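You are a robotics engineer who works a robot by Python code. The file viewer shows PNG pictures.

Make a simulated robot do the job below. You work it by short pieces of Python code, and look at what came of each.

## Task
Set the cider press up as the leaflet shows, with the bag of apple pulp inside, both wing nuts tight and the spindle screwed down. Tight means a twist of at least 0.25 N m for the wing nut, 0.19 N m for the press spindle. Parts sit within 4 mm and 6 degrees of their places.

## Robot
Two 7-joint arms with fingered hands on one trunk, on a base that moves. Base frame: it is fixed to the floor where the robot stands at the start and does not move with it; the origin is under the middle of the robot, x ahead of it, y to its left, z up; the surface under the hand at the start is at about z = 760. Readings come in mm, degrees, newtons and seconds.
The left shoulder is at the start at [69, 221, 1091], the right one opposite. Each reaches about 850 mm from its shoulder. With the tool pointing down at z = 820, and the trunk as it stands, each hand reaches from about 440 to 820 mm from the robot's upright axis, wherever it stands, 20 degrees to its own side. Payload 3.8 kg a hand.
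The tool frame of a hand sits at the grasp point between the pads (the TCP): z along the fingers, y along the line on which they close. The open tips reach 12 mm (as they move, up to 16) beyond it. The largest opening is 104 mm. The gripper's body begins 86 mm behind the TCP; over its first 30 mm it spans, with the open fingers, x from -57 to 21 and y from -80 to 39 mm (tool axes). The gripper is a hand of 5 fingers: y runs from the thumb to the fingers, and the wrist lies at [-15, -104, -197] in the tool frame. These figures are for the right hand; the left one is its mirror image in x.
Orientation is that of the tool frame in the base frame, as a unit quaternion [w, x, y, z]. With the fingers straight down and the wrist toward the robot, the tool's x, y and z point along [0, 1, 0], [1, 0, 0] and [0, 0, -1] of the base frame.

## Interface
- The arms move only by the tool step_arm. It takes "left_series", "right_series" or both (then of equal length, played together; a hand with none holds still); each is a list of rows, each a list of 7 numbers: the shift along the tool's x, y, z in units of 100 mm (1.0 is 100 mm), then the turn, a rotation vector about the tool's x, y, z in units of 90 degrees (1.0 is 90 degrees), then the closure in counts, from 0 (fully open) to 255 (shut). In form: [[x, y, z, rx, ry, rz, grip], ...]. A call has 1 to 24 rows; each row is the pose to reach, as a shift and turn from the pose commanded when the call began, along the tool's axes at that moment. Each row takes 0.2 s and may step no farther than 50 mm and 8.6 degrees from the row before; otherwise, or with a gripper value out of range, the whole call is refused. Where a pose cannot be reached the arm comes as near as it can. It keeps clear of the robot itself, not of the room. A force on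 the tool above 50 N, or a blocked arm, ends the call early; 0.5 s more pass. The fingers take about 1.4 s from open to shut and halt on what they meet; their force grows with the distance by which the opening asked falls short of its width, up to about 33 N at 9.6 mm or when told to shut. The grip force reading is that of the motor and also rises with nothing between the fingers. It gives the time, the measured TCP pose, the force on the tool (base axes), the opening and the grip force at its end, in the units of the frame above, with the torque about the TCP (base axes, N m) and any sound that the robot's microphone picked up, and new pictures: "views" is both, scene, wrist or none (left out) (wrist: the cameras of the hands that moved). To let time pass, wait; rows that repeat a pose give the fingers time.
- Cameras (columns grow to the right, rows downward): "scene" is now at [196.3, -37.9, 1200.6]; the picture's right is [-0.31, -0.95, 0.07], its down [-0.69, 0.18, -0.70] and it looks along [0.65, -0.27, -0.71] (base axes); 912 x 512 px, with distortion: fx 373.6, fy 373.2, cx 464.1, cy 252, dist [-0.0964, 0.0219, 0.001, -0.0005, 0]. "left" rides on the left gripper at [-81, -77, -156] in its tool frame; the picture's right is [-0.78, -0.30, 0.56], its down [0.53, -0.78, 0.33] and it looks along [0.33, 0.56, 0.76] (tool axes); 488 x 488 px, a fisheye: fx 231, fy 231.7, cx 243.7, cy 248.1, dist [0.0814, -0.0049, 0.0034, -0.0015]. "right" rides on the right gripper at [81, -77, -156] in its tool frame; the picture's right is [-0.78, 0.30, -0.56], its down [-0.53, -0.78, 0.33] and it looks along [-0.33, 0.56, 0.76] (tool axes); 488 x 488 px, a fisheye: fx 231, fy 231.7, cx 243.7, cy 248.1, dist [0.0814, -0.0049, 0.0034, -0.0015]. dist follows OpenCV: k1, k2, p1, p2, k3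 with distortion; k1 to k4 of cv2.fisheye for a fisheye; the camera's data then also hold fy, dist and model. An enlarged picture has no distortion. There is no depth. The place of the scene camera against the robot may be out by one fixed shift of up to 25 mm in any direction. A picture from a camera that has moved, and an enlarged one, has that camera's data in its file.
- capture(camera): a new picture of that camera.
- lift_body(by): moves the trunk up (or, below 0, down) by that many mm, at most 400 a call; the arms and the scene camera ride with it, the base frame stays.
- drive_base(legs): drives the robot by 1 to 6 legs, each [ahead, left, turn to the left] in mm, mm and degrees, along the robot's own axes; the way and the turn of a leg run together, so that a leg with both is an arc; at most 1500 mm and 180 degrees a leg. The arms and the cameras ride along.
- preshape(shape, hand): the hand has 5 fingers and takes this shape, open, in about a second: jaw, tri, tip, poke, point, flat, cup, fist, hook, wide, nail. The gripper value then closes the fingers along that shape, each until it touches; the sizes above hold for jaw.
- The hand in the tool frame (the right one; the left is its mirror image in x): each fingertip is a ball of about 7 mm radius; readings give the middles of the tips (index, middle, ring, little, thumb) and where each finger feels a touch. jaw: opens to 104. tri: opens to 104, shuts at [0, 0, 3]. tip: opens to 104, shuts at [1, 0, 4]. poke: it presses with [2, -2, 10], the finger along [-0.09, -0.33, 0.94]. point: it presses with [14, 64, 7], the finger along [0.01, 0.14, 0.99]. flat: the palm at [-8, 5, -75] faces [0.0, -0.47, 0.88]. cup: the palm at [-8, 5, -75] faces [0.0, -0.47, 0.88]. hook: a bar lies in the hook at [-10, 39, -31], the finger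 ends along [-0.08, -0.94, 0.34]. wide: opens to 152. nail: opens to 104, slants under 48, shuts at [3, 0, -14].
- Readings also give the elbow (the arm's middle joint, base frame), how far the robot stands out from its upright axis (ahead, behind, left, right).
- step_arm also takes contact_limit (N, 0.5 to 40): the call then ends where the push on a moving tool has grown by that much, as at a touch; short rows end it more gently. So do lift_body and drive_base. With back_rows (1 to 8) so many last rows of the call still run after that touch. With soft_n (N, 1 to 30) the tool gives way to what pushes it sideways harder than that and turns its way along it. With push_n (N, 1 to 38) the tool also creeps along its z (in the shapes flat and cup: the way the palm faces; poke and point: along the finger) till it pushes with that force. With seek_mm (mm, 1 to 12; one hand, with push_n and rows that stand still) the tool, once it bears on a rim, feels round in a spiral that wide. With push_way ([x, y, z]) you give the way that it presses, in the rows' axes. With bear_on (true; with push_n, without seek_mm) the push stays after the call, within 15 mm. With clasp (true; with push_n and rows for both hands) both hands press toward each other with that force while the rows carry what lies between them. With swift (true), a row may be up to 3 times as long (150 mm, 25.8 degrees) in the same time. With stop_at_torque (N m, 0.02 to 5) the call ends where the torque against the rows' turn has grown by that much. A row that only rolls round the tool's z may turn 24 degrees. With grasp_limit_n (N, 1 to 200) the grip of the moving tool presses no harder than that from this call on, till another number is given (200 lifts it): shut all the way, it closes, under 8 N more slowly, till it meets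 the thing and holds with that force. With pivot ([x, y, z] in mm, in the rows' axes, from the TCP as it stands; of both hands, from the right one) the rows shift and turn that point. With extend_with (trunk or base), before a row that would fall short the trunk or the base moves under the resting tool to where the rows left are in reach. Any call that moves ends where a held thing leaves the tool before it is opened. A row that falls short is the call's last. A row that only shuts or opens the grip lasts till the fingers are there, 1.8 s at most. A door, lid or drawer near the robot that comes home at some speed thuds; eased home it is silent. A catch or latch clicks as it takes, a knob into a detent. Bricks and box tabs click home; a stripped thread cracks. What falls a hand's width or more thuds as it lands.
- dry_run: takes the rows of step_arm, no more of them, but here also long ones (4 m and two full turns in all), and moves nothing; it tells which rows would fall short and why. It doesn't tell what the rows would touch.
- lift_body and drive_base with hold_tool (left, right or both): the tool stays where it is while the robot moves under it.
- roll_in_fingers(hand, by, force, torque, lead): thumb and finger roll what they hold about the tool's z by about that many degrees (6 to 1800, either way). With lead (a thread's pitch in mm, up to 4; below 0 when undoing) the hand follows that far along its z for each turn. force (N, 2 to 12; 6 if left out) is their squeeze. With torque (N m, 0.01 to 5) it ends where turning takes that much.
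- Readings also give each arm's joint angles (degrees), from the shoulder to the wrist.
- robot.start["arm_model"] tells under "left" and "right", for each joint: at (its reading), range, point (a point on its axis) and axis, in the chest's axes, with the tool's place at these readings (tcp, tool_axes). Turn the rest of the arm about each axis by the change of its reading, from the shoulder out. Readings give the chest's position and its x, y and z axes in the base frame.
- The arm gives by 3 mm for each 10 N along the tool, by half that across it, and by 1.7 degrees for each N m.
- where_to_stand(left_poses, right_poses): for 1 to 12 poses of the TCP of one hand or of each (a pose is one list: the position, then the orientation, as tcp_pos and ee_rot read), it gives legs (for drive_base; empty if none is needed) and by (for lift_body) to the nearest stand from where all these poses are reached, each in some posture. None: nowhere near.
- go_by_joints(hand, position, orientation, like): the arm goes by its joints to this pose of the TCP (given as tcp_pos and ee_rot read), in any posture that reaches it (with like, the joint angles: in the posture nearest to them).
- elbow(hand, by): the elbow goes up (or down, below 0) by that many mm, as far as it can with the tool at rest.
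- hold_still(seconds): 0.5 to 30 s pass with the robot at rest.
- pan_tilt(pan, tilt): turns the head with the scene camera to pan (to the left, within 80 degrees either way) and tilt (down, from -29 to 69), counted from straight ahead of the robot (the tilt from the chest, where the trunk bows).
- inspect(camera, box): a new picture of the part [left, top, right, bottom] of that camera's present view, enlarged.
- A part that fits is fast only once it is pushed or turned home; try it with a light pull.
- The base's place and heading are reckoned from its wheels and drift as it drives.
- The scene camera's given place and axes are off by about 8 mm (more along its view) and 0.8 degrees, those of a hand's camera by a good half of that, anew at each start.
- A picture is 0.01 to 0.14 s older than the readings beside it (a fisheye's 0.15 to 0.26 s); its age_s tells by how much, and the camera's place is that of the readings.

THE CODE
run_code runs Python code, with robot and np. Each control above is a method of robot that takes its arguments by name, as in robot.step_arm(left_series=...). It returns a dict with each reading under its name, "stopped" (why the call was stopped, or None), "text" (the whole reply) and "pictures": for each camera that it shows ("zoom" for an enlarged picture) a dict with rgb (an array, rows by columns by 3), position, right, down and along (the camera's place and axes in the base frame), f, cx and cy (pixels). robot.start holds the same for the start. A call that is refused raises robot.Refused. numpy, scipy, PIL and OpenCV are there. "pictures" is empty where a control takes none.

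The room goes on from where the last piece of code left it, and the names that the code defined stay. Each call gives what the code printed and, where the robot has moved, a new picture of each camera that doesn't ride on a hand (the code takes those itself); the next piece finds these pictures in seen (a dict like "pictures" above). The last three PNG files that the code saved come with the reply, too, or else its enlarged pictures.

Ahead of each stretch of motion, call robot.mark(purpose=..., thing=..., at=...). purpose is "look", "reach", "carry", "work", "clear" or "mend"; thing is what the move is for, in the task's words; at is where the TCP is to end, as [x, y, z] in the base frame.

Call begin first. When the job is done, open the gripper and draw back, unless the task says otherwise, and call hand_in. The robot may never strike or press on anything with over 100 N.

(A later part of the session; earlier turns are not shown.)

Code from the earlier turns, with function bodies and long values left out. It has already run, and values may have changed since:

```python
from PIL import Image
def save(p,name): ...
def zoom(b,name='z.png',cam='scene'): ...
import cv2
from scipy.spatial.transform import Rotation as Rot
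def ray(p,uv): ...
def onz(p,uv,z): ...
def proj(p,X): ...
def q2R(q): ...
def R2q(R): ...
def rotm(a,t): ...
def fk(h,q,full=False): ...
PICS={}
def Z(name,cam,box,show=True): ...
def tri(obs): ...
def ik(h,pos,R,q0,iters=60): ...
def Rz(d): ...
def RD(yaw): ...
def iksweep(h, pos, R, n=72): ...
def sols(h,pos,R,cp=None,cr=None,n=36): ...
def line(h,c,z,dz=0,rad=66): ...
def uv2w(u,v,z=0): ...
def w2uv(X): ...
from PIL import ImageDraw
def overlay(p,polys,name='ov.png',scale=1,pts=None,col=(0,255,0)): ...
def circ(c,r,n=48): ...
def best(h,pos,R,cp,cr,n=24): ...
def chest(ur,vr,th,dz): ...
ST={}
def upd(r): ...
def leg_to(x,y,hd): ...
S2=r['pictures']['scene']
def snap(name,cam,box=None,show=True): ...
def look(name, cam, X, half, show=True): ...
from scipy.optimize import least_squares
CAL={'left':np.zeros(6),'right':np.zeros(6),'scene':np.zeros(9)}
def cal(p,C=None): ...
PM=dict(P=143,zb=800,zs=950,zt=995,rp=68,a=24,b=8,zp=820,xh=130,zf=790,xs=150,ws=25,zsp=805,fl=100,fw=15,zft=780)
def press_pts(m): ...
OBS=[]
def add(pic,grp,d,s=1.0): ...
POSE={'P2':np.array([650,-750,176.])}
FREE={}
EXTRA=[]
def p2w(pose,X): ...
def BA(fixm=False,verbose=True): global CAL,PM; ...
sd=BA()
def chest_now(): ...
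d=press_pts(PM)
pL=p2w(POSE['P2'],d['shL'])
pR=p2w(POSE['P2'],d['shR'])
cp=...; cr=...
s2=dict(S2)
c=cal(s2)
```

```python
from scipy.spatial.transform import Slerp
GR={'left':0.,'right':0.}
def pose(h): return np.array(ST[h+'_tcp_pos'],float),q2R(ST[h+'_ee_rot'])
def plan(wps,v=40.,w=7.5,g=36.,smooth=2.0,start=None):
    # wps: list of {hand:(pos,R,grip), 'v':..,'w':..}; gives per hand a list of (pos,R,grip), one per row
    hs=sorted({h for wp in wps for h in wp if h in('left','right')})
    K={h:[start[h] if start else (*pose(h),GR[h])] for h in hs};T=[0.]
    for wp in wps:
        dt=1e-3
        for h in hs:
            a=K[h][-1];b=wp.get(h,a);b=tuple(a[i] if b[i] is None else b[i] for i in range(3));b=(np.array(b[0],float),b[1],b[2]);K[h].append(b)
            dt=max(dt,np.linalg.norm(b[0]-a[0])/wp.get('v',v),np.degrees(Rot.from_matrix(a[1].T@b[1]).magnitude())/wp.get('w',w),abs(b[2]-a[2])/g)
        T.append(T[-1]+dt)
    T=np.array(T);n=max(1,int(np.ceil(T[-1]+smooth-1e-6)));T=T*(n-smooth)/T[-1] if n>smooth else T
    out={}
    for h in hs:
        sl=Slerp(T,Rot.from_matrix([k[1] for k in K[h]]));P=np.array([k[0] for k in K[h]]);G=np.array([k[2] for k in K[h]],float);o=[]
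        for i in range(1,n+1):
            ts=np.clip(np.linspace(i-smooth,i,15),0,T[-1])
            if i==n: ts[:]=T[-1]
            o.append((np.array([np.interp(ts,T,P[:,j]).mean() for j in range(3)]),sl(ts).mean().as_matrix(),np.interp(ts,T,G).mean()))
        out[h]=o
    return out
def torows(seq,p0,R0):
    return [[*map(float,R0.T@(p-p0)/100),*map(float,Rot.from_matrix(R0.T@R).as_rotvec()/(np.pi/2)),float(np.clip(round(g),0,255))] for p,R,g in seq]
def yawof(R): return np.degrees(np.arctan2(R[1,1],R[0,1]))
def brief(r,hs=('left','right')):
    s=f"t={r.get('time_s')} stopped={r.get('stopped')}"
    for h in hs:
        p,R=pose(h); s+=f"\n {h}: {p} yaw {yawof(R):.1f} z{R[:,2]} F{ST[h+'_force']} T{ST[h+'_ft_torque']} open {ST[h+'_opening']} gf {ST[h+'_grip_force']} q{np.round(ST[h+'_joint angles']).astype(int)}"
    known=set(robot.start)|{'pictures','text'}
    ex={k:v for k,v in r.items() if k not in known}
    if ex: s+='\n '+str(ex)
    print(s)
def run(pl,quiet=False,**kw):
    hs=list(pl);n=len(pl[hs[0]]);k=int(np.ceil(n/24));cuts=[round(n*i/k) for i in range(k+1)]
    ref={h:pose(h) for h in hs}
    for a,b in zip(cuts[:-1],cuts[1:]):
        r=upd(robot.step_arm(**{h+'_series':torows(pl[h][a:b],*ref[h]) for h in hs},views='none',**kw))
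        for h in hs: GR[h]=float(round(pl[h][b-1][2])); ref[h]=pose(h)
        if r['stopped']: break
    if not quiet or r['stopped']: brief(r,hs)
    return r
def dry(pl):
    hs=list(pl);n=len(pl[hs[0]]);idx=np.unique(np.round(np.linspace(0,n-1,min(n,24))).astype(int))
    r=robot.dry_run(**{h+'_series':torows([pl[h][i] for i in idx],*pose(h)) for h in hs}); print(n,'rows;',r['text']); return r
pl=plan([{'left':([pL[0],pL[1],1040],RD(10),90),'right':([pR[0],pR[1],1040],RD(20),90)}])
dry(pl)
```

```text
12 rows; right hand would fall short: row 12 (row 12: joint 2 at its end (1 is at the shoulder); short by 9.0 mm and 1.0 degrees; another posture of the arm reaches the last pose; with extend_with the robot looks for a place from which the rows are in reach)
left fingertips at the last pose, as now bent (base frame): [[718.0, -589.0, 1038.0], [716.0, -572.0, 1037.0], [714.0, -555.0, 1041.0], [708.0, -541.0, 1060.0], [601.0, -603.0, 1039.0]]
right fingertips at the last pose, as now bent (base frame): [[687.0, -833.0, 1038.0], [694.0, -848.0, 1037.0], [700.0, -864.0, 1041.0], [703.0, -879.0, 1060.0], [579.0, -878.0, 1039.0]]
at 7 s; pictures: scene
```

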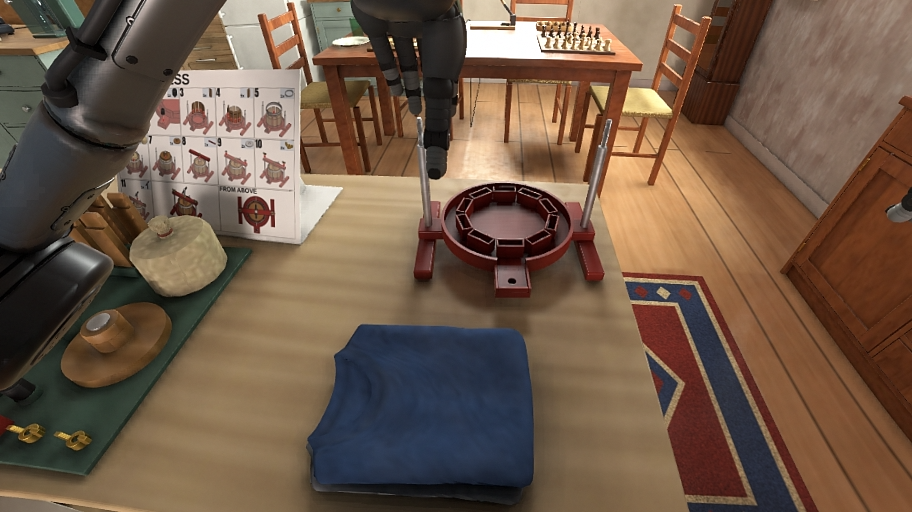

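```python
cp,cr=chest_now()
def show_sols(h,pos,R,cp=None,cr=None,n=24):
    if cp is None: cp,cr=chest_now()
    so=sols(h,pos,R,cp,cr,n)
    for q,e,m in so: print('  ',np.round(q).astype(int),'elbow',np.round(cp+cr@e),round(m))
    return so
so=show_sols('right',[pR[0],pR[1],1050],RD(20))
print('end of carry')
cp2,cr2=chest(45,-200,-15,0)
show_sols('right',[419,-266,935],RD(20+10.7-95.3),cp2,cr2);
```

```text
[ 91   6  -2  49  20 -94 -21] elbow [ 268. -872. 1067.] 21
   [  91    6   -2   49 -160   94  159] elbow [ 268. -872. 1067.] 4
   [ 92  -1  11  49   6 -96 -27] elbow [ 272. -846. 1069.] 19
   [ 94  -7  25  49  -9 -95 -32] elbow [ 273. -821. 1077.] 16
   [ 97 -12  39  49 -23 -94 -38] elbow [ 273. -799. 1091.] 11
   [ 97 -12  39  49 157  94 142] elbow [ 273. -799. 1091.] 7
   [102 -17  54  49 -37 -91 -43] elbow [ 270. -781. 1111.] 6
   [102 -17  54  49 143  91 137] elbow [ 270. -781. 1111.] 6
   [108 -20  69  49 -51 -87 -47] elbow [ 265. -769. 1133.] 3
   [108 -20  69  49 129  87 133] elbow [ 265. -769. 1133.] 3
   [115 -21  85  49 -64 -82 -50] elbow [ 259. -763. 1158.] 2
   [115 -21  85  49 116  82 130] elbow [ 259. -763. 1158.] 2
   [122 -21 101  49 -78 -76 -52] elbow [ 252. -764. 1184.] 2
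   [122 -21 101  49 102  76 128] elbow [ 252. -764. 1184.] 2
   [129 -19 117  49 -91 -71 -53] elbow [ 244. -772. 1208.] 4
   [129 -19 117  49  89  71 127] elbow [ 244. -772. 1208.] 4
   [ 134  -15  132   49 -106  -65  -52] elbow [ 236. -785. 1229.] 8
   [134 -15 132  49  74  65 128] elbow [ 236. -785. 1229.] 8
   [ 139  -10  147   49 -121  -59  -49] elbow [ 229. -804. 1245.] 0
   [139 -10 147  49  59  59 131] elbow [ 229. -804. 1245.] 0
   [ 138   21 -144   49  150  -52  -17] elbow [ 213. -926. 1237.] 3
   [ 138   21 -144   49  -30   52  163] elbow [ 213. -926. 1237.] 3
   [ 133   25 -129   49  133  -56  -11] elbow [ 216. -943. 1217.] 18
   [ 133   25 -129   49  -47   56  169] elbow [ 216. -943. 1217.] 3
   [ 127   29 -112   49  117  -61   -8] elbow [ 220. -956. 1195.] 35
   [120  30 -95  49 102 -66  -5] elbow [ 226. -962. 1170.] 47
   [112  30 -78  49  88 -72  -5] elbow [ 234. -961. 1144.] 43
   [105  28 -61  49  75 -78  -6] elbow [ 241. -953. 1120.] 37
   [ 99  24 -45  49  61 -83  -8] elbow [ 249. -940. 1099.] 32
   [ 95  18 -30  49  48 -88 -11] elbow [ 257. -921. 1083.] 27
   [  95   18  -30   49 -132   88  169] elbow [ 257. -921. 1083.] 3
   [ 92  12 -16  49  34 -92 -16] elbow [ 263. -898. 1072.] 23
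   [  92   12  -16   49 -146   92  164] elbow [ 263. -898. 1072.] 8
end of carry
   [ 162  -10 -122  111  122  -74  140] elbow [ 219. -400. 1330.] 8
   [ 162  -10 -122  111  -58   74  -40] elbow [ 219. -400. 1330.] 8
   [ 151   -4 -115  111  112  -85  146] elbow [ 256. -441. 1302.] 19
   [ 151   -4 -115  111  -68   85  -34] elbow [ 256. -441. 1302.] 19
   [ 139    1 -108  111  102  -96  149] elbow [ 289. -473. 1260.] 19
   [ 139    1 -108  111  -78   96  -31] elbow [ 289. -473. 1260.] 19
   [ 126    4 -100  111   93 -107  151] elbow [ 314. -495. 1208.] 8
   [ 126    4 -100  111  -87  107  -29] elbow [ 314. -495. 1208.] 8
at 7 s; pictures: none, as the robot has not moved
```

```python
q0=np.array(ST['right_joint angles']);q1=np.array([112,30,-78,49,88,-72,-5.])
print(np.array([cp+cr@fk('right',q0+(q1-q0)*s)[0] for s in np.linspace(0,1,9)]))
robot.mark(purpose='reach',thing='cider press base',at=[float(pR[0]),float(pR[1]),1050])
r=upd(robot.go_by_joints(hand='right',position=[float(pR[0]),float(pR[1]),1050.],orientation=R2q(RD(20)),like=[float(a) for a in q1]));brief(r,['right'])
r=run(plan([{'left':([pL[0],pL[1],1050],RD(10),90),'right':(None,None,90)}]))
snap('L3','left');snap('R3','right');
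```

```text
[[  284.99  -980.01  1041.25]
 [  329.51 -1007.86  1057.77]
 [  375.95 -1026.92  1058.98]
 [  426.24 -1030.69  1049.93]
 [  478.51 -1016.77  1037.24]
 [  528.75  -987.12  1026.86]
 [  572.9   -947.02  1023.22]
 [  608.36  -903.01  1029.51]
 [  634.09  -860.7   1048.43]]
t=10.9 stopped=None
 right: [ 634.4 -857.6 1049.3] yaw 20.1 z[ 0.  0. -1.] F[-0.1, 0.3, 1.0] T[0.01, 0.0, -0.01] open 103.7 gf 0.1 q[109  29 -71  49  83 -74  -5]
t=13.4 stopped=None
 left: [ 659.6 -592.8 1049.1] yaw 10.1 z[-0. -0. -1.] F[1.0, 0.4, -0.4] T[0.04, -0.01, -0.01] open 66.9 gf 0.1 q[106   1 -58  39  40 -87  44]
 right: [ 634.3 -857.6 1049.1] yaw 20.1 z[ 0.  0. -1.] F[-0.4, 0.5, -0.1] T[0.0, -0.02, 0.02] open 68.9 gf 0.0 q[109  29 -71  49  83 -74  -5]
 {"left joints allow a turn about the tool's z of": [50.0, -10.0], "right joints allow a turn about the tool's z of": [80.0, -20.0]}
at 13 s; pictures: scene, L3.png, R3.png
```

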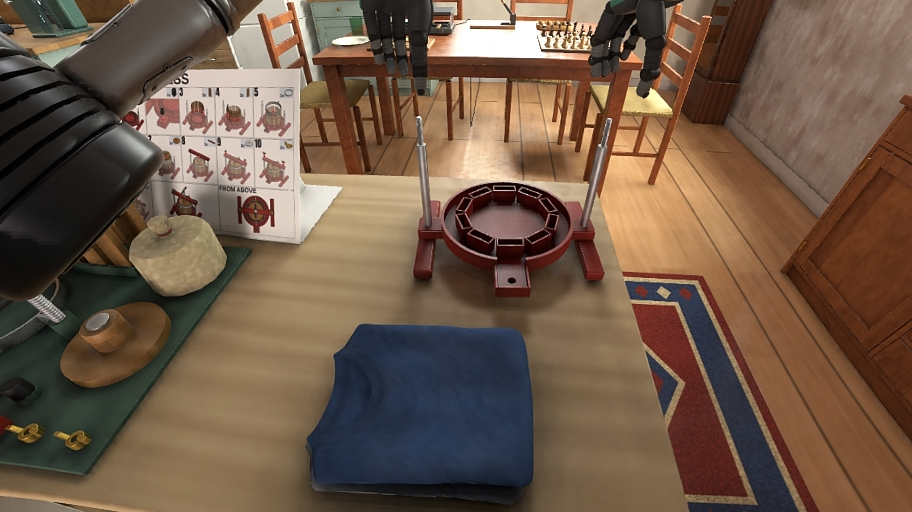

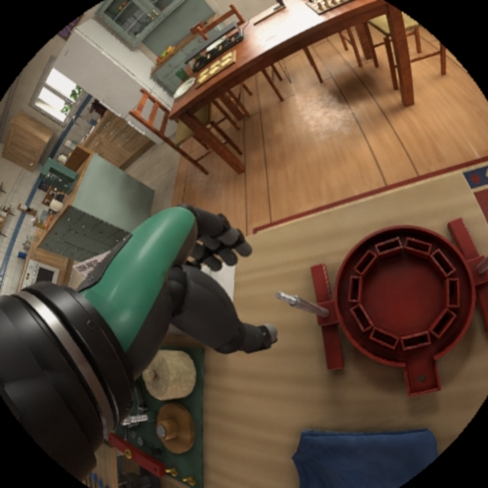

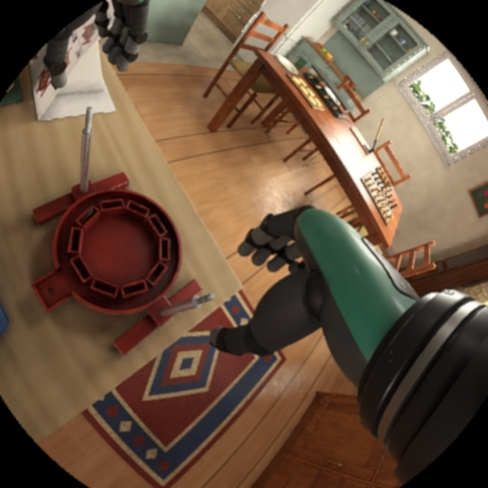

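```python
from scipy import ndimage as ndi
def sample(p,X,ch=None):
    uv=proj(p,np.reshape(X,(-1,3)));im=p['rgb'].astype(np.float32)
    im=im.mean(2) if ch is None else im[...,ch]
    return ndi.map_coordinates(im,[uv[:,1],uv[:,0]],order=1,mode='nearest').reshape(np.shape(X)[:-1])
def ortho(p,c,half,res=0.5,yaw=0,gain=1.0):
    # top view on the level plane through c; picture up = direction yaw, picture left = yaw+90
    n=int(2*half/res);t=(np.arange(n)-(n-1)/2)*res
    A,B=np.meshgrid(-t,-t,indexing='ij');R=Rz(yaw)
    X=np.array(c,float)+A[...,None]*R[:,0]+B[...,None]*R[:,1]
    uv=proj(p,X.reshape(-1,3)).reshape(n,n,2).astype(np.float32)
    im=cv2.remap(p['rgb'],uv[...,0],uv[...,1],cv2.INTER_CUBIC)
    if gain!=1: im=(255*(im/255.)**(1/gain)).astype(np.uint8)
    return im
snap('L3a','left',[330,220,480,370],show=True);snap('R3a','right',[50,180,190,320]);snap('S2c','scene',[435,170,580,270],show=False)
c=[*POSE['P2'][:2],PM['zp']]
Image.fromarray(np.hstack([ortho(cal(PICS[n]),c,100,0.5,gain=1.5) for n in ['L3a','R3a','S2c']])).save('o.png')
```

```text
at 13 s; pictures: L3a.png, R3a.png, o.png
```

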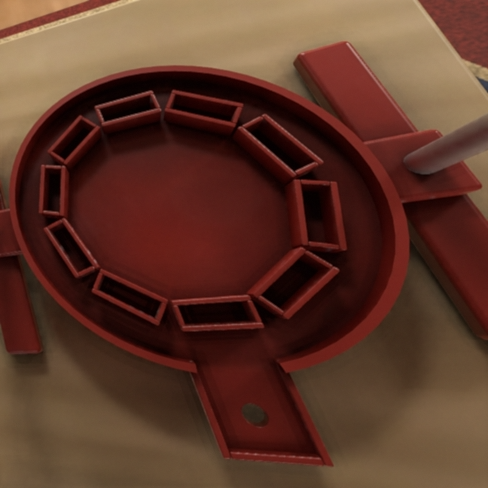

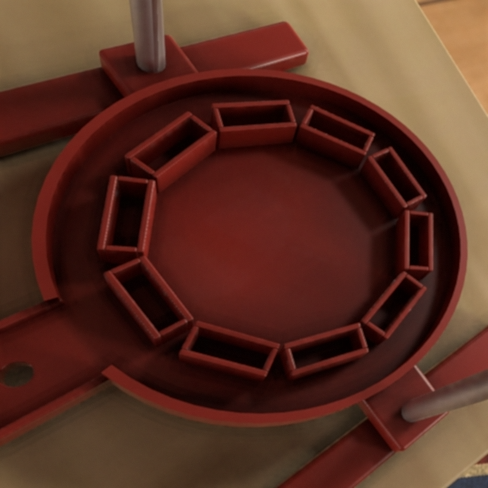

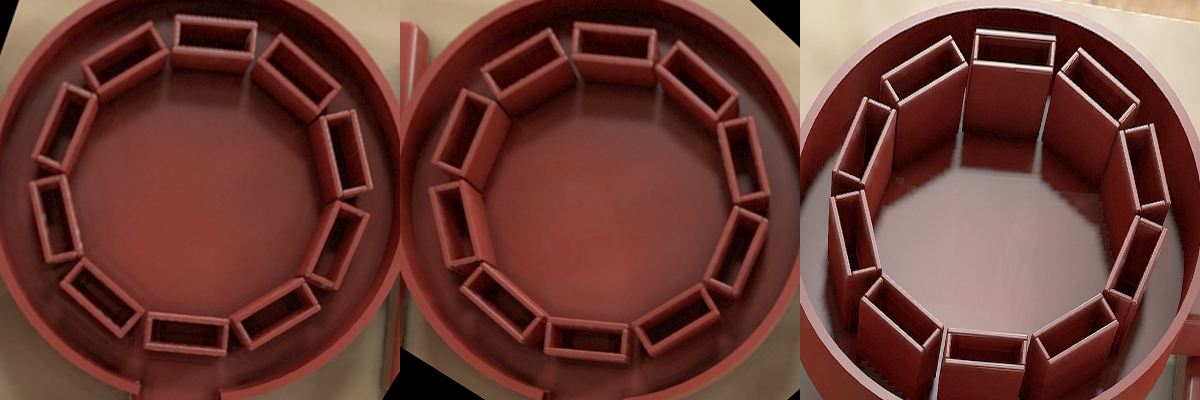

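```python
def rect_pts(a,b,n=12):
    s=np.linspace(-0.8,0.8,n);s2=np.linspace(-0.5,0.5,4)
    return np.r_[np.c_[b+0*s,a*s],np.c_[-b+0*s,a*s],np.c_[b*s2,a+0*s2],np.c_[b*s2,-a+0*s2]]
def find_pocket(p,pose_,k,rng=5,a=None,b=None):
    a=PM['a']-1.0 if a is None else a;b=PM['b']-0.8 if b is None else b
    R=Rz(pose_[2]+36*k);c=p2w(pose_,Rz(36*k)@[PM['rp'],0,PM['zp']])
    def sc(D):
        out=0
        for da,wt in((0,1),(-2.6,-0.6),(2.6,-0.4)):
            P=rect_pts(a+da,b+da)[None]+D[:,None]
            v=np.log(sample(p,c+P[...,:1]*R[:,0]+P[...,1:]*R[:,1],0)+10)
            out=out+wt*(v[:,:24].mean(1)+0.7*v[:,24:].mean(1))
        return out
    best_=np.zeros(2)
    for r_,st in((rng,0.5),(0.6,0.1)):
        g=np.arange(-r_,r_+1e-6,st);D=np.stack(np.meshgrid(g,g),-1).reshape(-1,2)+best_;s=sc(D);best_=D[s.argmax()]
    return c+R[:,:2]@best_,best_,s.max()
def add_pockets(name,grp,ks=range(10),rng=5,sig=0.8,minsc=0.25):
    global OBS
    p=cal(PICS[name]);OBS=[o for o in OBS if not(o[0]==name and len(o[2])==2 and o[2][0]=='p')];out=[]
    for k in ks:
        X,dd,s=find_pocket(p,POSE[grp],k,rng);uv=proj(p,X)[0];H,W=p['rgb'].shape[:2]
        ok=s>minsc and 10<uv[0]<W-10 and 10<uv[1]<H-10
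        out.append(f"{k}:({dd[0]:.1f},{dd[1]:.1f}|{s:.2f}){'' if ok else 'x'}")
        if ok: add(name,grp,{f'p{k}':uv},sig)
    print(name,' '.join(out))
for n in ['L3a','R3a','S2c','L2a','R2a']: add_pockets(n,'P2')
snap('L3b','left',[265,275,345,335]);snap('R3b','right',[145,275,225,335]);snap('R3c','right',[50,95,130,205]);
```

```text
L3a 0:(-2.0,-0.1|0.51) 1:(-5.6,4.3|1.67) 2:(-2.7,5.6|1.29) 3:(2.6,5.6|1.42) 4:(5.6,4.5|1.71) 5:(5.6,-0.1|0.90) 6:(5.6,-4.2|1.45) 7:(2.5,-5.6|1.16) 8:(-2.3,-5.6|1.24) 9:(-5.6,-4.5|1.82)
R3a 0:(-4.6,-0.4|1.54) 1:(-4.6,2.0|1.57) 2:(-2.4,4.1|1.67) 3:(0.1,4.3|1.58) 4:(2.7,3.2|1.75) 5:(3.9,0.6|1.74) 6:(3.5,-2.3|1.51) 7:(1.6,-3.9|1.45) 8:(-1.4,-4.2|1.28) 9:(-4.3,-3.1|1.75)
S2c 0:(0.5,-0.2|1.81) 1:(-0.6,-0.1|1.95) 2:(0.3,-0.0|2.25) 3:(-0.6,0.3|2.46) 4:(-0.0,-0.1|2.70) 5:(0.2,-0.1|3.09) 6:(-0.0,-0.6|2.65) 7:(-1.0,-0.4|2.40) 8:(-0.1,0.4|2.33) 9:(0.3,0.5|2.11)
L2a 0:(-2.0,-0.8|1.44) 1:(-2.4,0.4|1.61) 2:(-1.4,1.7|1.79) 3:(-0.2,2.6|1.85) 4:(1.1,2.0|1.94) 5:(2.2,1.3|1.98) 6:(2.2,-0.0|1.77) 7:(1.7,-1.2|1.49) 8:(0.3,-2.0|1.48) 9:(-1.1,-2.0|1.57)
R2a 0:(-0.4,0.2|1.01) 1:(-0.3,1.1|1.06) 2:(0.1,0.6|0.98) 3:(0.5,0.7|1.18) 4:(1.2,0.2|0.90) 5:(1.5,0.5|0.90) 6:(1.3,-0.6|0.98) 7:(0.5,-0.7|0.86) 8:(-0.1,-0.5|1.04) 9:(-1.0,-0.0|1.15)
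at 13 s; pictures: L3b.png, R3b.png, R3c.png
```

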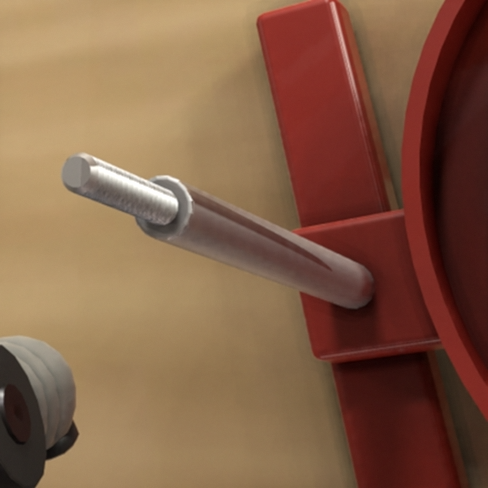

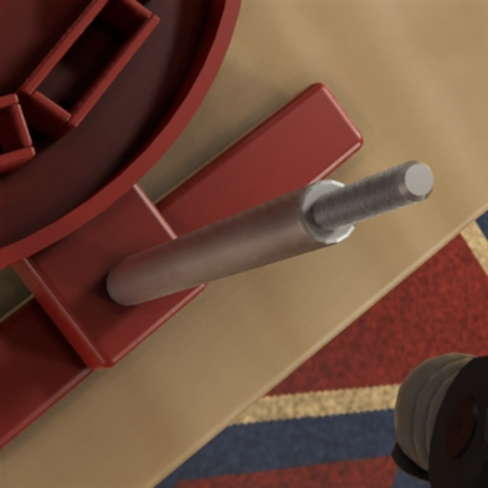

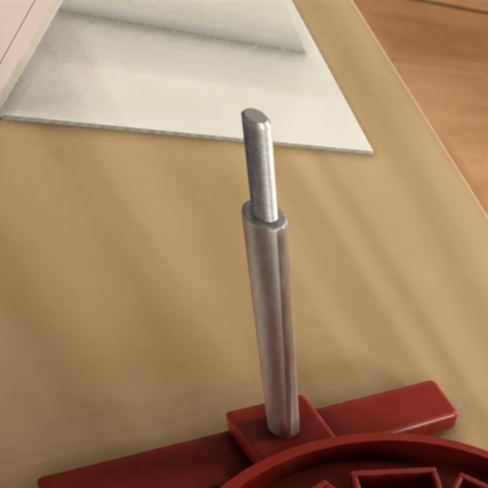

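```python
add('L3b','P2',dict(topL=(74,172),shL=(163,208),baseL=(351,286)),1.0)
add('R3b','P2',dict(topR=(419,181),shR=(328,212),baseR=(129,283)),1.0)
add('R3c','P2',dict(topL=(255,115),shL=(264,215),baseL=(283,426)),1.2)
add('L3a','P2',dict(hole=(254,413),spL=(223,457),spR=(332,463)),1.5)
add('R3a','P2',dict(hole=(17,373)),1.5)
BA(verbose=False)
for n in ['L3a','R3a','S2c','L2a','R2a','S2a']: add_pockets(n,'P2',rng=3)
sd=BA();print({k:round(float(v),1) for k,v in sd[1].items()})
d=press_pts(PM); print(p2w(POSE['P2'],d['shL']),p2w(POSE['P2'],d['shR']))
```

```text
L3a 0:(-1.0,0.1|1.76) 1:(-0.9,0.5|1.65) 2:(-0.6,0.5|1.53) 3:(0.4,0.8|1.91) 4:(0.8,0.8|1.67) 5:(1.4,-0.2|1.88) 6:(1.0,-0.5|1.48) 7:(0.5,-0.9|1.46) 8:(-0.6,-0.7|1.55) 9:(-0.5,-0.8|1.70)
R3a 0:(0.4,0.2|1.50) 1:(-0.0,-0.2|1.55) 2:(0.1,-0.0|1.65) 3:(-0.1,-0.2|1.55) 4:(-0.1,-0.0|1.72) 5:(-0.2,-0.1|1.69) 6:(-0.3,-0.2|1.48) 7:(-0.3,0.3|1.43) 8:(-0.4,0.6|1.25) 9:(-0.5,0.3|1.68)
S2c 0:(0.5,-0.1|1.80) 1:(-0.5,-0.0|1.89) 2:(0.5,-0.0|2.19) 3:(-0.6,0.2|2.43) 4:(-0.1,-0.2|2.74) 5:(0.1,-0.0|3.05) 6:(-0.0,-0.3|2.60) 7:(-0.7,-0.3|2.33) 8:(0.1,0.2|2.30) 9:(0.3,0.5|2.09)
L2a 0:(-0.1,-0.4|1.38) 1:(-0.5,-0.3|1.56) 2:(-0.3,0.2|1.73) 3:(-0.1,0.9|1.80) 4:(0.4,0.7|1.87) 5:(0.9,0.7|1.89) 6:(0.9,0.4|1.70) 7:(0.9,0.2|1.44) 8:(0.4,-0.1|1.43) 9:(0.2,-0.4|1.52)
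R2a 0:(-0.1,-0.0|0.96) 1:(-0.5,1.0|1.02) 2:(-0.1,0.8|0.94) 3:(0.6,1.1|1.13) 4:(1.4,0.5|0.84) 5:(1.5,0.5|0.84) 6:(1.1,-0.4|0.93) 7:(0.6,-0.2|0.82) 8:(0.3,-0.0|1.00) 9:(-0.6,0.1|1.08)
S2a 0:(-0.0,-0.5|1.79) 1:(-0.8,-0.3|1.95) 2:(0.2,-0.0|2.33) 3:(-0.8,0.4|2.50) 4:(0.1,0.3|2.99) 5:(0.7,0.6|3.21) 6:(0.5,-0.0|2.82) 7:(-0.3,-0.1|2.39) 8:(0.4,-0.0|2.35) 9:(-0.5,0.5|2.14)
S2a rms 1.74 worst fboR [-4.6  -2.12]
S2b rms 2.09 worst topL [-2.77  0.6 ]
L2a rms 2.01 worst ffiR [-4.33 -2.35]
R2a rms 0.94 worst spR [-0.37  1.85]
L2 rms 2.16 worst topL [-2.65 -0.22]
R2 rms 1.28 worst topL [ 0.51 -1.38]
L3b rms 1.23 worst shL [-1.63 -0.3 ]
R3b rms 1.26 worst baseR [ 1.4  -0.17]
R3c rms 0.90 worst topL [-0.32 -0.87]
L3a rms 0.83 worst spR [0.43 1.63]
R3a rms 0.73 worst p9 [-1.01 -0.69]
S2c rms 1.29 worst p7 [-2.15  0.01]
left [ 0.47 -4.54  0.84  0.28 -0.63 -0.3 ] +- [2.06 2.45 2.82 0.09 0.1  0.11]
right [ 5.4  -0.07  7.01 -0.43  0.23 -0.38] +- [2.69 1.82 2.82 0.11 0.08 0.11]
scene [  1.4    0.08   8.17  -0.04  -0.65   0.39  15.45 -10.57 -11.49] +- [4.76 4.74 8.03 0.09 0.13 0.1  6.95 5.09 6.78]
{'P': 136.2, 'zb': 790.7, 'zs': 940.6, 'zt': 983.2, 'rp': 76.3, 'a': 21.3, 'b': 8.6, 'zp': 817.3, 'xh': 135.3, 'zf': 792.5, 'xs': 157.2, 'ws': 24.6, 'zsp': 799.9, 'fl': 100.0, 'fw': 14.2, 'zft': 774.1}
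P2 [ 662.29 -728.1   174.81] +- [2.34 2.05 0.14]
{'P': 0.4, 'zb': 3.1, 'zs': 3.0, 'zt': 2.9, 'rp': 0.2, 'a': 0.3, 'b': 0.4, 'zp': 3.1, 'xh': 0.5, 'zf': 3.1, 'xs': 0.6, 'ws': 0.3, 'zsp': 3.1, 'fl': 0.5, 'fw': 0.3, 'zft': 3.1}
[ 674.61 -592.48  940.6 ] [ 649.96 -863.71  940.6 ]
at 13 s; pictures: none, as the robot has not moved
```

```python
def tips(h,st=None):
    st=ST if st is None else st
    return np.array(st[h+'_tcp_pos'])+np.array(st[h+'_fingertips'])@q2R(st[h+'_ee_rot']).T
def ball(p,X,r=7):
    v=X-p['position'];v/=np.linalg.norm(v);a=np.cross(v,[0.1,0.2,1]);a/=np.linalg.norm(a);b=np.cross(v,a);t=np.linspace(0,2*np.pi,40)[:,None]
    return X+r*(np.cos(t)*a+np.sin(t)*b)
def ovimg(p,polys,pts=None,scale=1,gain=1.0,col=(0,255,0)):
    a=p['rgb'] if gain==1 else (255*(p['rgb']/255.)**(1/gain)).astype(np.uint8)
    im=Image.fromarray(a); im=im.resize((int(im.width*scale),int(im.height*scale)),Image.BICUBIC); d=ImageDraw.Draw(im)
    for P in polys: d.line([tuple(a) for a in (proj(p,P)+0.5)*scale-0.5],fill=col,width=1)
    if pts is not None:
        for a in (proj(p,pts)+0.5)*scale-0.5:
            d.line([a[0]-4,a[1],a[0]+4,a[1]],fill=(0,255,255)); d.line([a[0],a[1]-4,a[0],a[1]+4],fill=(0,255,255))
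    return np.array(im)
def tipov(name,h):
    p=cal(PICS[name]);return ovimg(p,[ball(p,X) for X in tips(h,p['st'])],gain=1.5)
def out(name,*ims):
    H=max(i.shape[0] for i in ims)
    Image.fromarray(np.hstack([np.pad(i,((0,H-i.shape[0]),(0,0),(0,0))) for i in ims])).save(name+'.png')
snap('L3t','left',[185,215,315,360],False);snap('R3t','right',[185,215,315,360],False)
snap('R3u','right',[35,25,150,100],False);snap('S3r','scene',[570,30,690,105],False);snap('S3l','scene',[345,25,465,95],False)
out('a',tipov('L3t','left'),tipov('R3t','right'),tipov('R3u','left'));out('b',tipov('S3r','right'));out('c',tipov('S3l','left'))
print(ST['left_fingertips'],ST['right_fingertips'])
```

```text
[[-5.7, 40.1, 4.0], [10.8, 39.8, 4.9], [26.8, 41.9, -0.3], [43.3, 43.6, -13.4], [0.7, -40.8, 2.9]] [[6.4, 40.3, 4.4], [-11.4, 39.9, 3.9], [-27.2, 40.9, 0.2], [-41.4, 43.5, -13.3], [0.3, -41.7, 3.3]]
at 13 s; pictures: a.png, b.png, c.png
```

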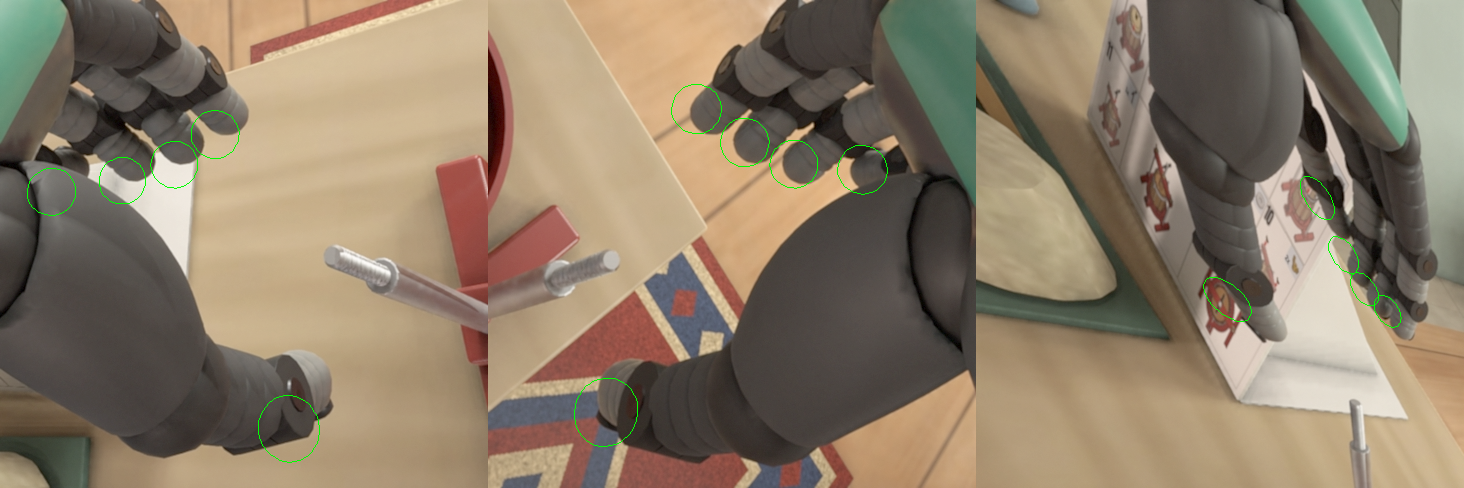

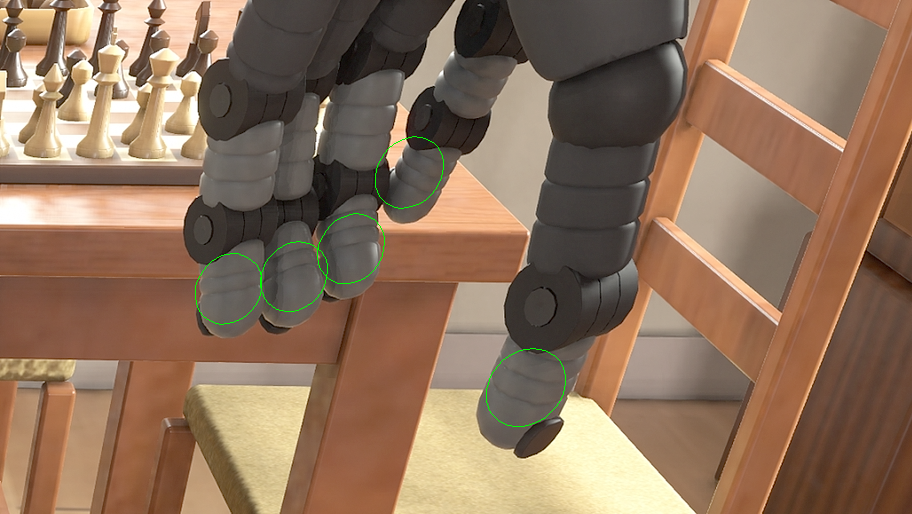

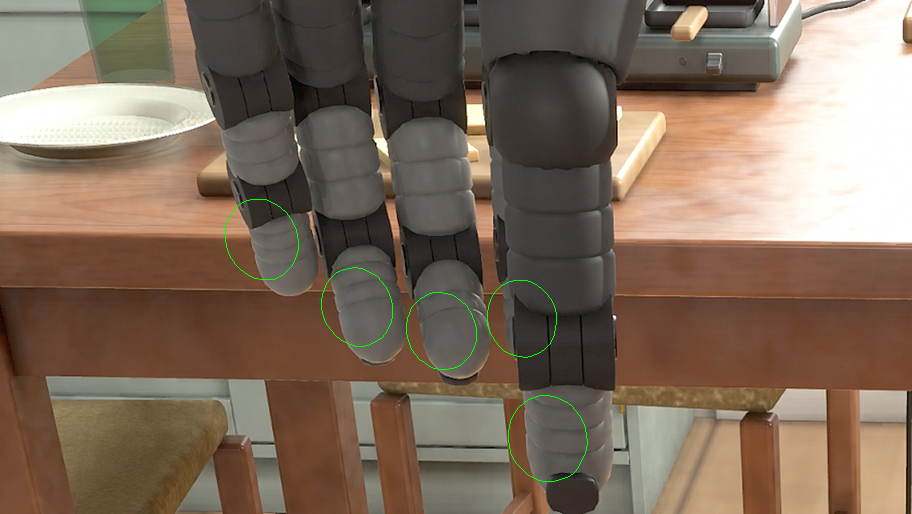

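```python
KNOWN=[] # (pic, X, uv, sigma px)
def addtips(name,h,d,smm=1.0):
    p=cal(PICS[name]);T=tips(h,p['st'])
    for i,uv in d.items():
        s=np.linalg.norm(np.ptp(proj(p,ball(p,T[i],0.5)),axis=0))/1.414
        KNOWN.append((name,T[i],np.array(uv,float),s*smm))
def known_res(C,m,po,fr):
    g={}
    for k in KNOWN: g.setdefault(k[0],[]).append(k)
    return np.concatenate([((proj(cal(PICS[n],C),[k[1] for k in l])-np.array([k[2] for k in l]))/np.array([k[3] for k in l])[:,None]).ravel() for n,l in g.items()])
EXTRA.append(known_res)
addtips('L3t','left',{0:(224,110),1:(180,141),2:(133,157),4:(301,381)},0.8)
addtips('R3t','right',{0:(224,110),1:(268,141),2:(312,160),4:(141,390)},0.8)
addtips('R3u','left',{4:(292,322),0:(429,324)},1.2)
addtips('S3r','right',{0:(231,305),1:(291,297),2:(347,270),3:(409,197),4:(513,413)})
addtips('S3l','left',{3:(288,267),2:(372,331),1:(455,343),4:(567,462)})
sd=BA();print(known_res(CAL,0,0,0))
d=press_pts(PM); print(p2w(POSE['P2'],d['shL']),p2w(POSE['P2'],d['shR']))
out('a',tipov('L3t','left'),tipov('R3t','right'),tipov('R3u','left'))
```

```text
S2a rms 1.82 worst fboR [-4.94 -2.09]
S2b rms 2.00 worst shR [0.5  2.24]
L2a rms 2.27 worst ffiR [-4.58 -2.83]
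R2a rms 1.03 worst spR [-0.2   2.28]
L2 rms 2.07 worst topL [-2.36 -0.42]
R2 rms 1.40 worst topL [ 0.53 -1.43]
L3b rms 1.41 worst shL [-2.26 -0.56]
R3b rms 1.42 worst baseR [ 1.29 -0.71]
R3c rms 0.83 worst shL [-0.07 -0.89]
L3a rms 1.04 worst spR [0.77 1.98]
R3a rms 0.82 worst p9 [-1.1  -0.77]
S2c rms 1.29 worst p7 [-2.1  -0.17]
left [-2.94  2.95 -6.36  0.61 -0.6  -0.05] +- [0.55 0.48 0.73 0.06 0.09 0.07]
right [ 0.51 -0.79 -3.05 -0.69  0.37 -0.13] +- [0.44 0.41 0.65 0.06 0.06 0.05]
scene [ 0.63 -0.03  6.01 -0.06 -0.34  0.59 12.18 -5.84 -7.57] +- [4.65 4.69 7.39 0.09 0.09 0.06 6.42 4.73 6.03]
{'P': 135.0, 'zb': 799.1, 'zs': 947.7, 'zt': 990.0, 'rp': 75.7, 'a': 21.1, 'b': 8.5, 'zp': 825.5, 'xh': 134.2, 'zf': 800.9, 'xs': 155.9, 'ws': 24.4, 'zsp': 808.2, 'fl': 99.2, 'fw': 14.0, 'zft': 782.7}
P2 [ 653.05 -725.05  174.45] +- [0.49 0.29 0.06]
[ 0.97  1.07  2.67  0.77  1.38  0.81  0.23  2.03 -0.07 -0.72  0.57 -0.52  1.54 -0.01  0.96  0.82 -2.39 -0.15 -0.96  0.9  -1.31  0.4  -0.45 -0.46 -0.5  -0.56
 -1.51 -0.97  0.82 -1.21 -1.43 -0.87  0.36 -0.49  0.37  1.65 -0.13 -0.24]
[ 666.09 -590.66  947.75] [ 640.   -859.43  947.75]
at 13 s; pictures: a.png
```

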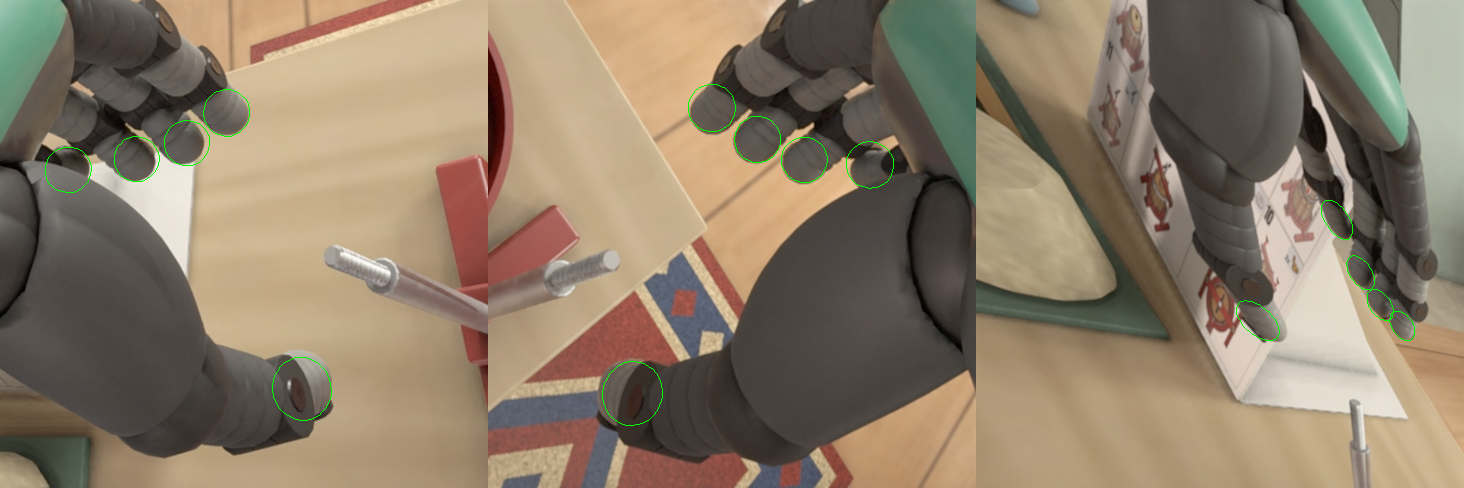

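```python
pL=p2w(POSE['P2'],d['shL']);pR=p2w(POSE['P2'],d['shR'])
gL=pL+RD(10)@[1.5,0,0];gR=pR+RD(20)@[-1.5,0,0]
robot.mark(purpose='reach',thing='cider press base',at=[float(gR[0]),float(gR[1]),938])
run(plan([{'left':([gL[0],gL[1],1010],RD(10),110),'right':([gR[0],gR[1],1010],RD(20),110)},
          {'left':([gL[0],gL[1],938],RD(10),140),'right':([gR[0],gR[1],938],RD(20),140),'v':25}]))
snap('L4','left',[185,190,335,340],False);snap('R4','right',[155,190,305,340],False)
out('a',PICS['L4']['rgb'],PICS['R4']['rgb'])
```

```text
t=15.0 stopped=None
 left: [ 667.  -589.6  938.4] yaw 10.3 z[-0.    0.01 -1.  ] F[-0.3, 0.0, -0.2] T[0.02, -0.01, 0.0] open 46.6 gf 0.0 q[ 95   6 -63  48  38 -81  50]
 right: [ 640.5 -862.4  937.1] yaw 20.0 z[-0.  0. -1.] F[0.1, -0.7, 0.1] T[0.0, -0.02, 0.0] open 47.8 gf 0.0 q[ 99  34 -75  56  83 -62  -3]
 {"left joints allow a turn about the tool's z of": [60.0, -30.0], "right joints allow a turn about the tool's z of": [90.0, -30.0]}
at 15 s; pictures: scene, a.png
```

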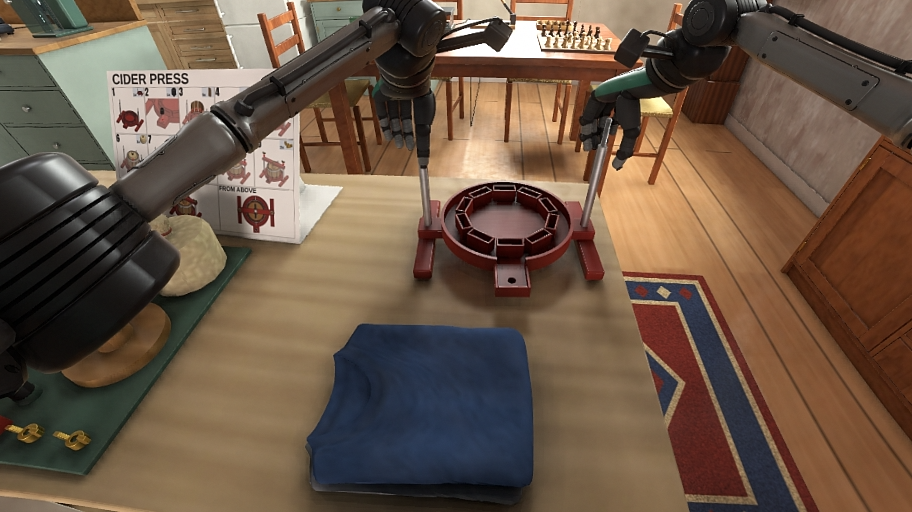

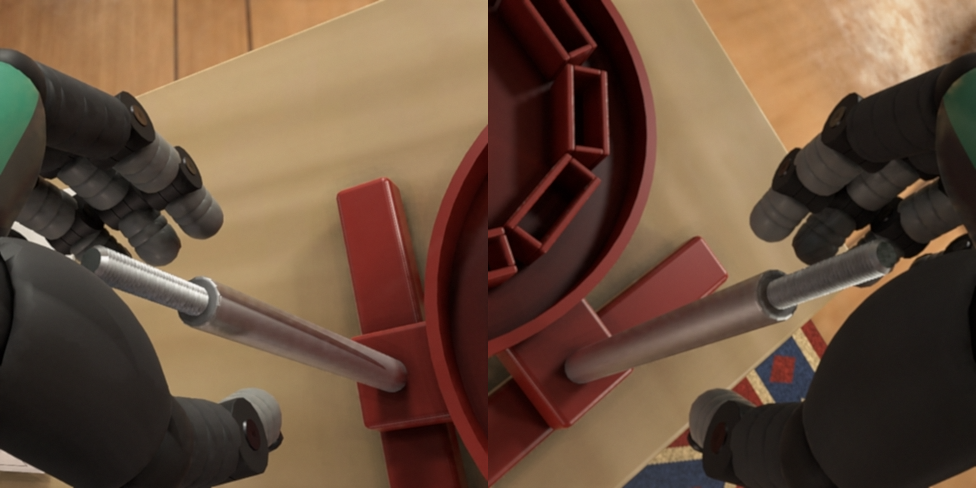

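```python
add('L4','P2',dict(topL=(92,258),shL=(199,302),baseL=(391,375)),1.5)
add('R4','P2',dict(shR=(775-488,296),baseR=(582-488,365)),1.5)
BA(verbose=False);d=press_pts(PM)
for h,n in(('left','L'),('right','R')):
    p,R=pose(h);print(h,R.T@(p2w(POSE['P2'],d['sh'+n])-p))
def grip(g,hs,rows=1,**kw):
    r=upd(robot.step_arm(**{h+'_series':[[0,0,0,0,0,0,g]]*rows for h in hs},views='none',**kw))
    for h in hs: GR[h]=g
    brief(r,hs);return r
r=grip(255,['left','right'],2);print(r['text'])
snap('L5','left',[185,190,335,340],False);snap('R5','right',[155,190,305,340],False)
out('a',PICS['L5']['rgb'],PICS['R5']['rgb'])
```

```text
left [-0.59 -1.27 -9.16]
right [  3.14   0.19 -10.45]
t=17.9 stopped=None
 left: [ 662.4 -590.6  937. ] yaw 10.3 z[-0.  0. -1.] F[-5.2, -1.0, -0.1] T[-0.03, -0.07, 0.01] open 0.9 gf 32.8 q[ 94   6 -63  49  38 -81  51]
 right: [ 637.8 -864.5  937.3] yaw 19.8 z[ 0.  0. -1.] F[-3.4, -2.9, -0.4] T[-0.02, -0.07, -0.06] open 2.7 gf 33.2 q[ 99  34 -75  56  83 -62  -3]
 {'left_mean force': [-1.89, -0.26, 0.25], 'left_touch': [[-3.8, 9.0, 4.7], [6.1, 2.0, -1.2], None, None, [0.7, -4.4, 1.8]], 'right_mean force': [-0.48, -0.3, 0.18], 'right_touch': [[4.4, 12.2, 4.1], None, None, None, [1.3, -1.7, 0.6]], "left joints allow a turn about the tool's z of": [60.0, -30.0], "right joints allow a turn about the tool's z of": [90.0, -30.0]}
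time_s: 17.9
left_tcp_pos: [662.4, -590.6, 937.0]
left_ee_rot: [-0.002, 0.641, 0.768, 0.001]
left_force: [-5.2, -1.0, -0.1]
left_mean force: [-1.89, -0.26, 0.25]
left_ft_torque: [-0.03, -0.07, 0.01]
left_opening: 0.9
left_grip_force: 32.8
left_shape: jaw
left_fingertips: [[-5.1, 12.5, 4.9], [11.4, -0.5, 0.5], [27.0, 2.5, 0.7], [43.1, 4.8, -12.8], [1.3, -8.3, 2.6]]
left_touch: [[-3.8, 9.0, 4.7], [6.1, 2.0, -1.2], -, -, [0.7, -4.4, 1.8]]
left_joint angles: [94.5, 6.3, -63.1, 49.2, 37.9, -80.9, 50.9]
left_elbow: [303.4, -402.9, 1064.1]
right_tcp_pos: [637.8, -864.5, 937.3]
right_ee_rot: [-0.001, 0.575, 0.818, 0.002]
right_force: [-3.4, -2.9, -0.4]
right_mean force: [-0.48, -0.3, 0.18]
right_ft_torque: [-0.02, -0.07, -0.06]
right_opening: 2.7
right_grip_force: 33.2
right_shape: jaw
right_fingertips: [[6.6, 14.7, 4.8], [-10.2, -1.8, 0.1], [-27.7, 4.4, 0.6], [-42.7, 6.3, -11.4], [0.5, -6.3, 1.0]]
right_touch: [[4.4, 12.2, 4.1], -, -, -, [1.3, -1.7, 0.6]]
right_joint angles: [99.1, 33.9, -75.4, 56.2, 82.6, -62.4, -3.0]
right_elbow: [227.2, -979.7, 1084.9]
left joints allow a turn about the tool's z of: [60.0, -30.0]
right joints allow a turn about the tool's z of: [90.0, -30.0]
trunk travel left (down, up): [-175.0, 281.0]
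robot x, y, heading: [-72.4, -597.0, -4.0]
stands out: [781.0, 322.0, 320.0, 431.0]
chest position: [-44.3, -602.6, 1098.2]
chest axes: [[0.9761, -0.0679, -0.2064], [0.0696, 0.9976, 0.0011], [0.2058, -0.0155, 0.9785]]
head pan, tilt: [0.0, 29.9]
at 18 s; pictures: scene, a.png
```

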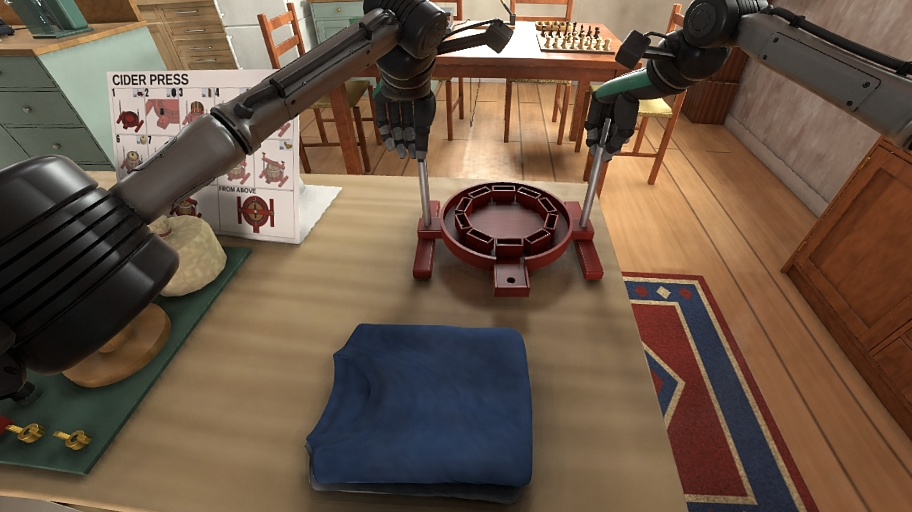

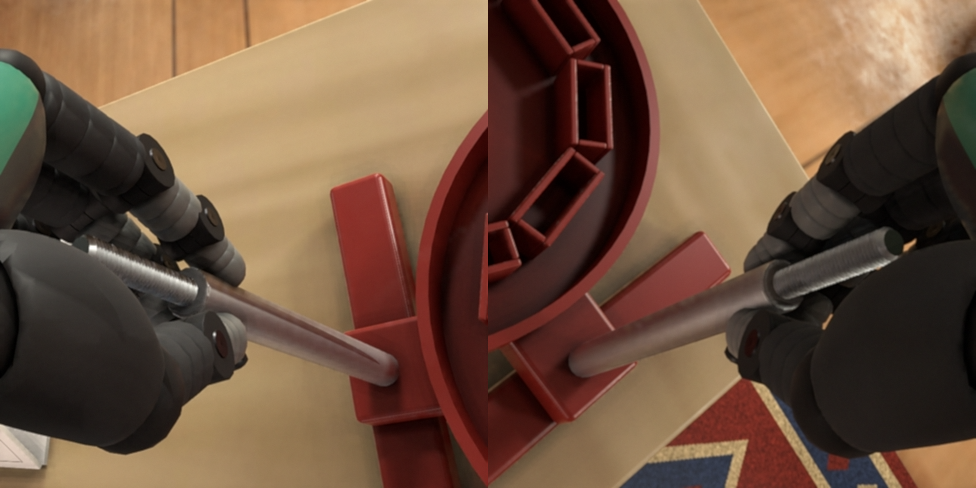

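```python
def both(dv,**kw):
    return {h:(pose(h)[0]+dv,None,None) for h in('left','right')}|kw
robot.mark(purpose='carry',thing='cider press base',at=[638,-864,1000])
z0={h:pose(h)[0].copy() for h in GR}
r=run(plan([both(np.array([0,0,15.]),v=5)]),contact_limit=25)
print(ST['left_fingertips'],ST['right_fingertips'])
snap('L6','left',[185,190,335,340],False);snap('R6','right',[155,190,305,340],False)
out('a',PICS['L6']['rgb'],PICS['R6']['rgb'])
```

```text
t=19.4 stopped=None
 left: [ 669.3 -587.6  941.5] yaw 10.3 z[-0.01  0.01 -1.  ] F[0.0, 1.0, -18.4] T[-0.08, 0.01, 0.02] open 0.5 gf 32.5 q[ 95   6 -63  48  38 -82  50]
 right: [ 643.7 -861.5  942.7] yaw 20.0 z[-0.01 -0.   -1.  ] F[-1.3, -0.2, -18.1] T[-0.07, 0.05, 0.04] open 0.8 gf 32.9 q[100  33 -75  55  82 -64  -3]
 {'left_touch': [[-6.3, 10.3, 6.3], [6.3, 6.4, -1.4], None, None, [-0.1, 0.4, 0.8]], 'right_touch': [[4.3, 13.2, 5.4], [-1.2, 10.6, -5.4], None, None, [-0.3, -1.7, 2.0]], "left joints allow a turn about the tool's z of": [60.0, -20.0], "right joints allow a turn about the tool's z of": [90.0, -30.0]}
[[-8.1, 14.4, 5.7], [9.6, 1.2, 1.0], [27.0, 2.5, 0.7], [43.1, 4.8, -12.8], [0.0, -5.3, 1.4]] [[7.2, 16.7, 5.3], [-9.2, -4.1, -0.2], [-26.5, 2.3, 0.9], [-43.5, 3.0, -12.3], [1.1, -5.3, 1.8]]
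at 19 s; pictures: scene, a.png
```

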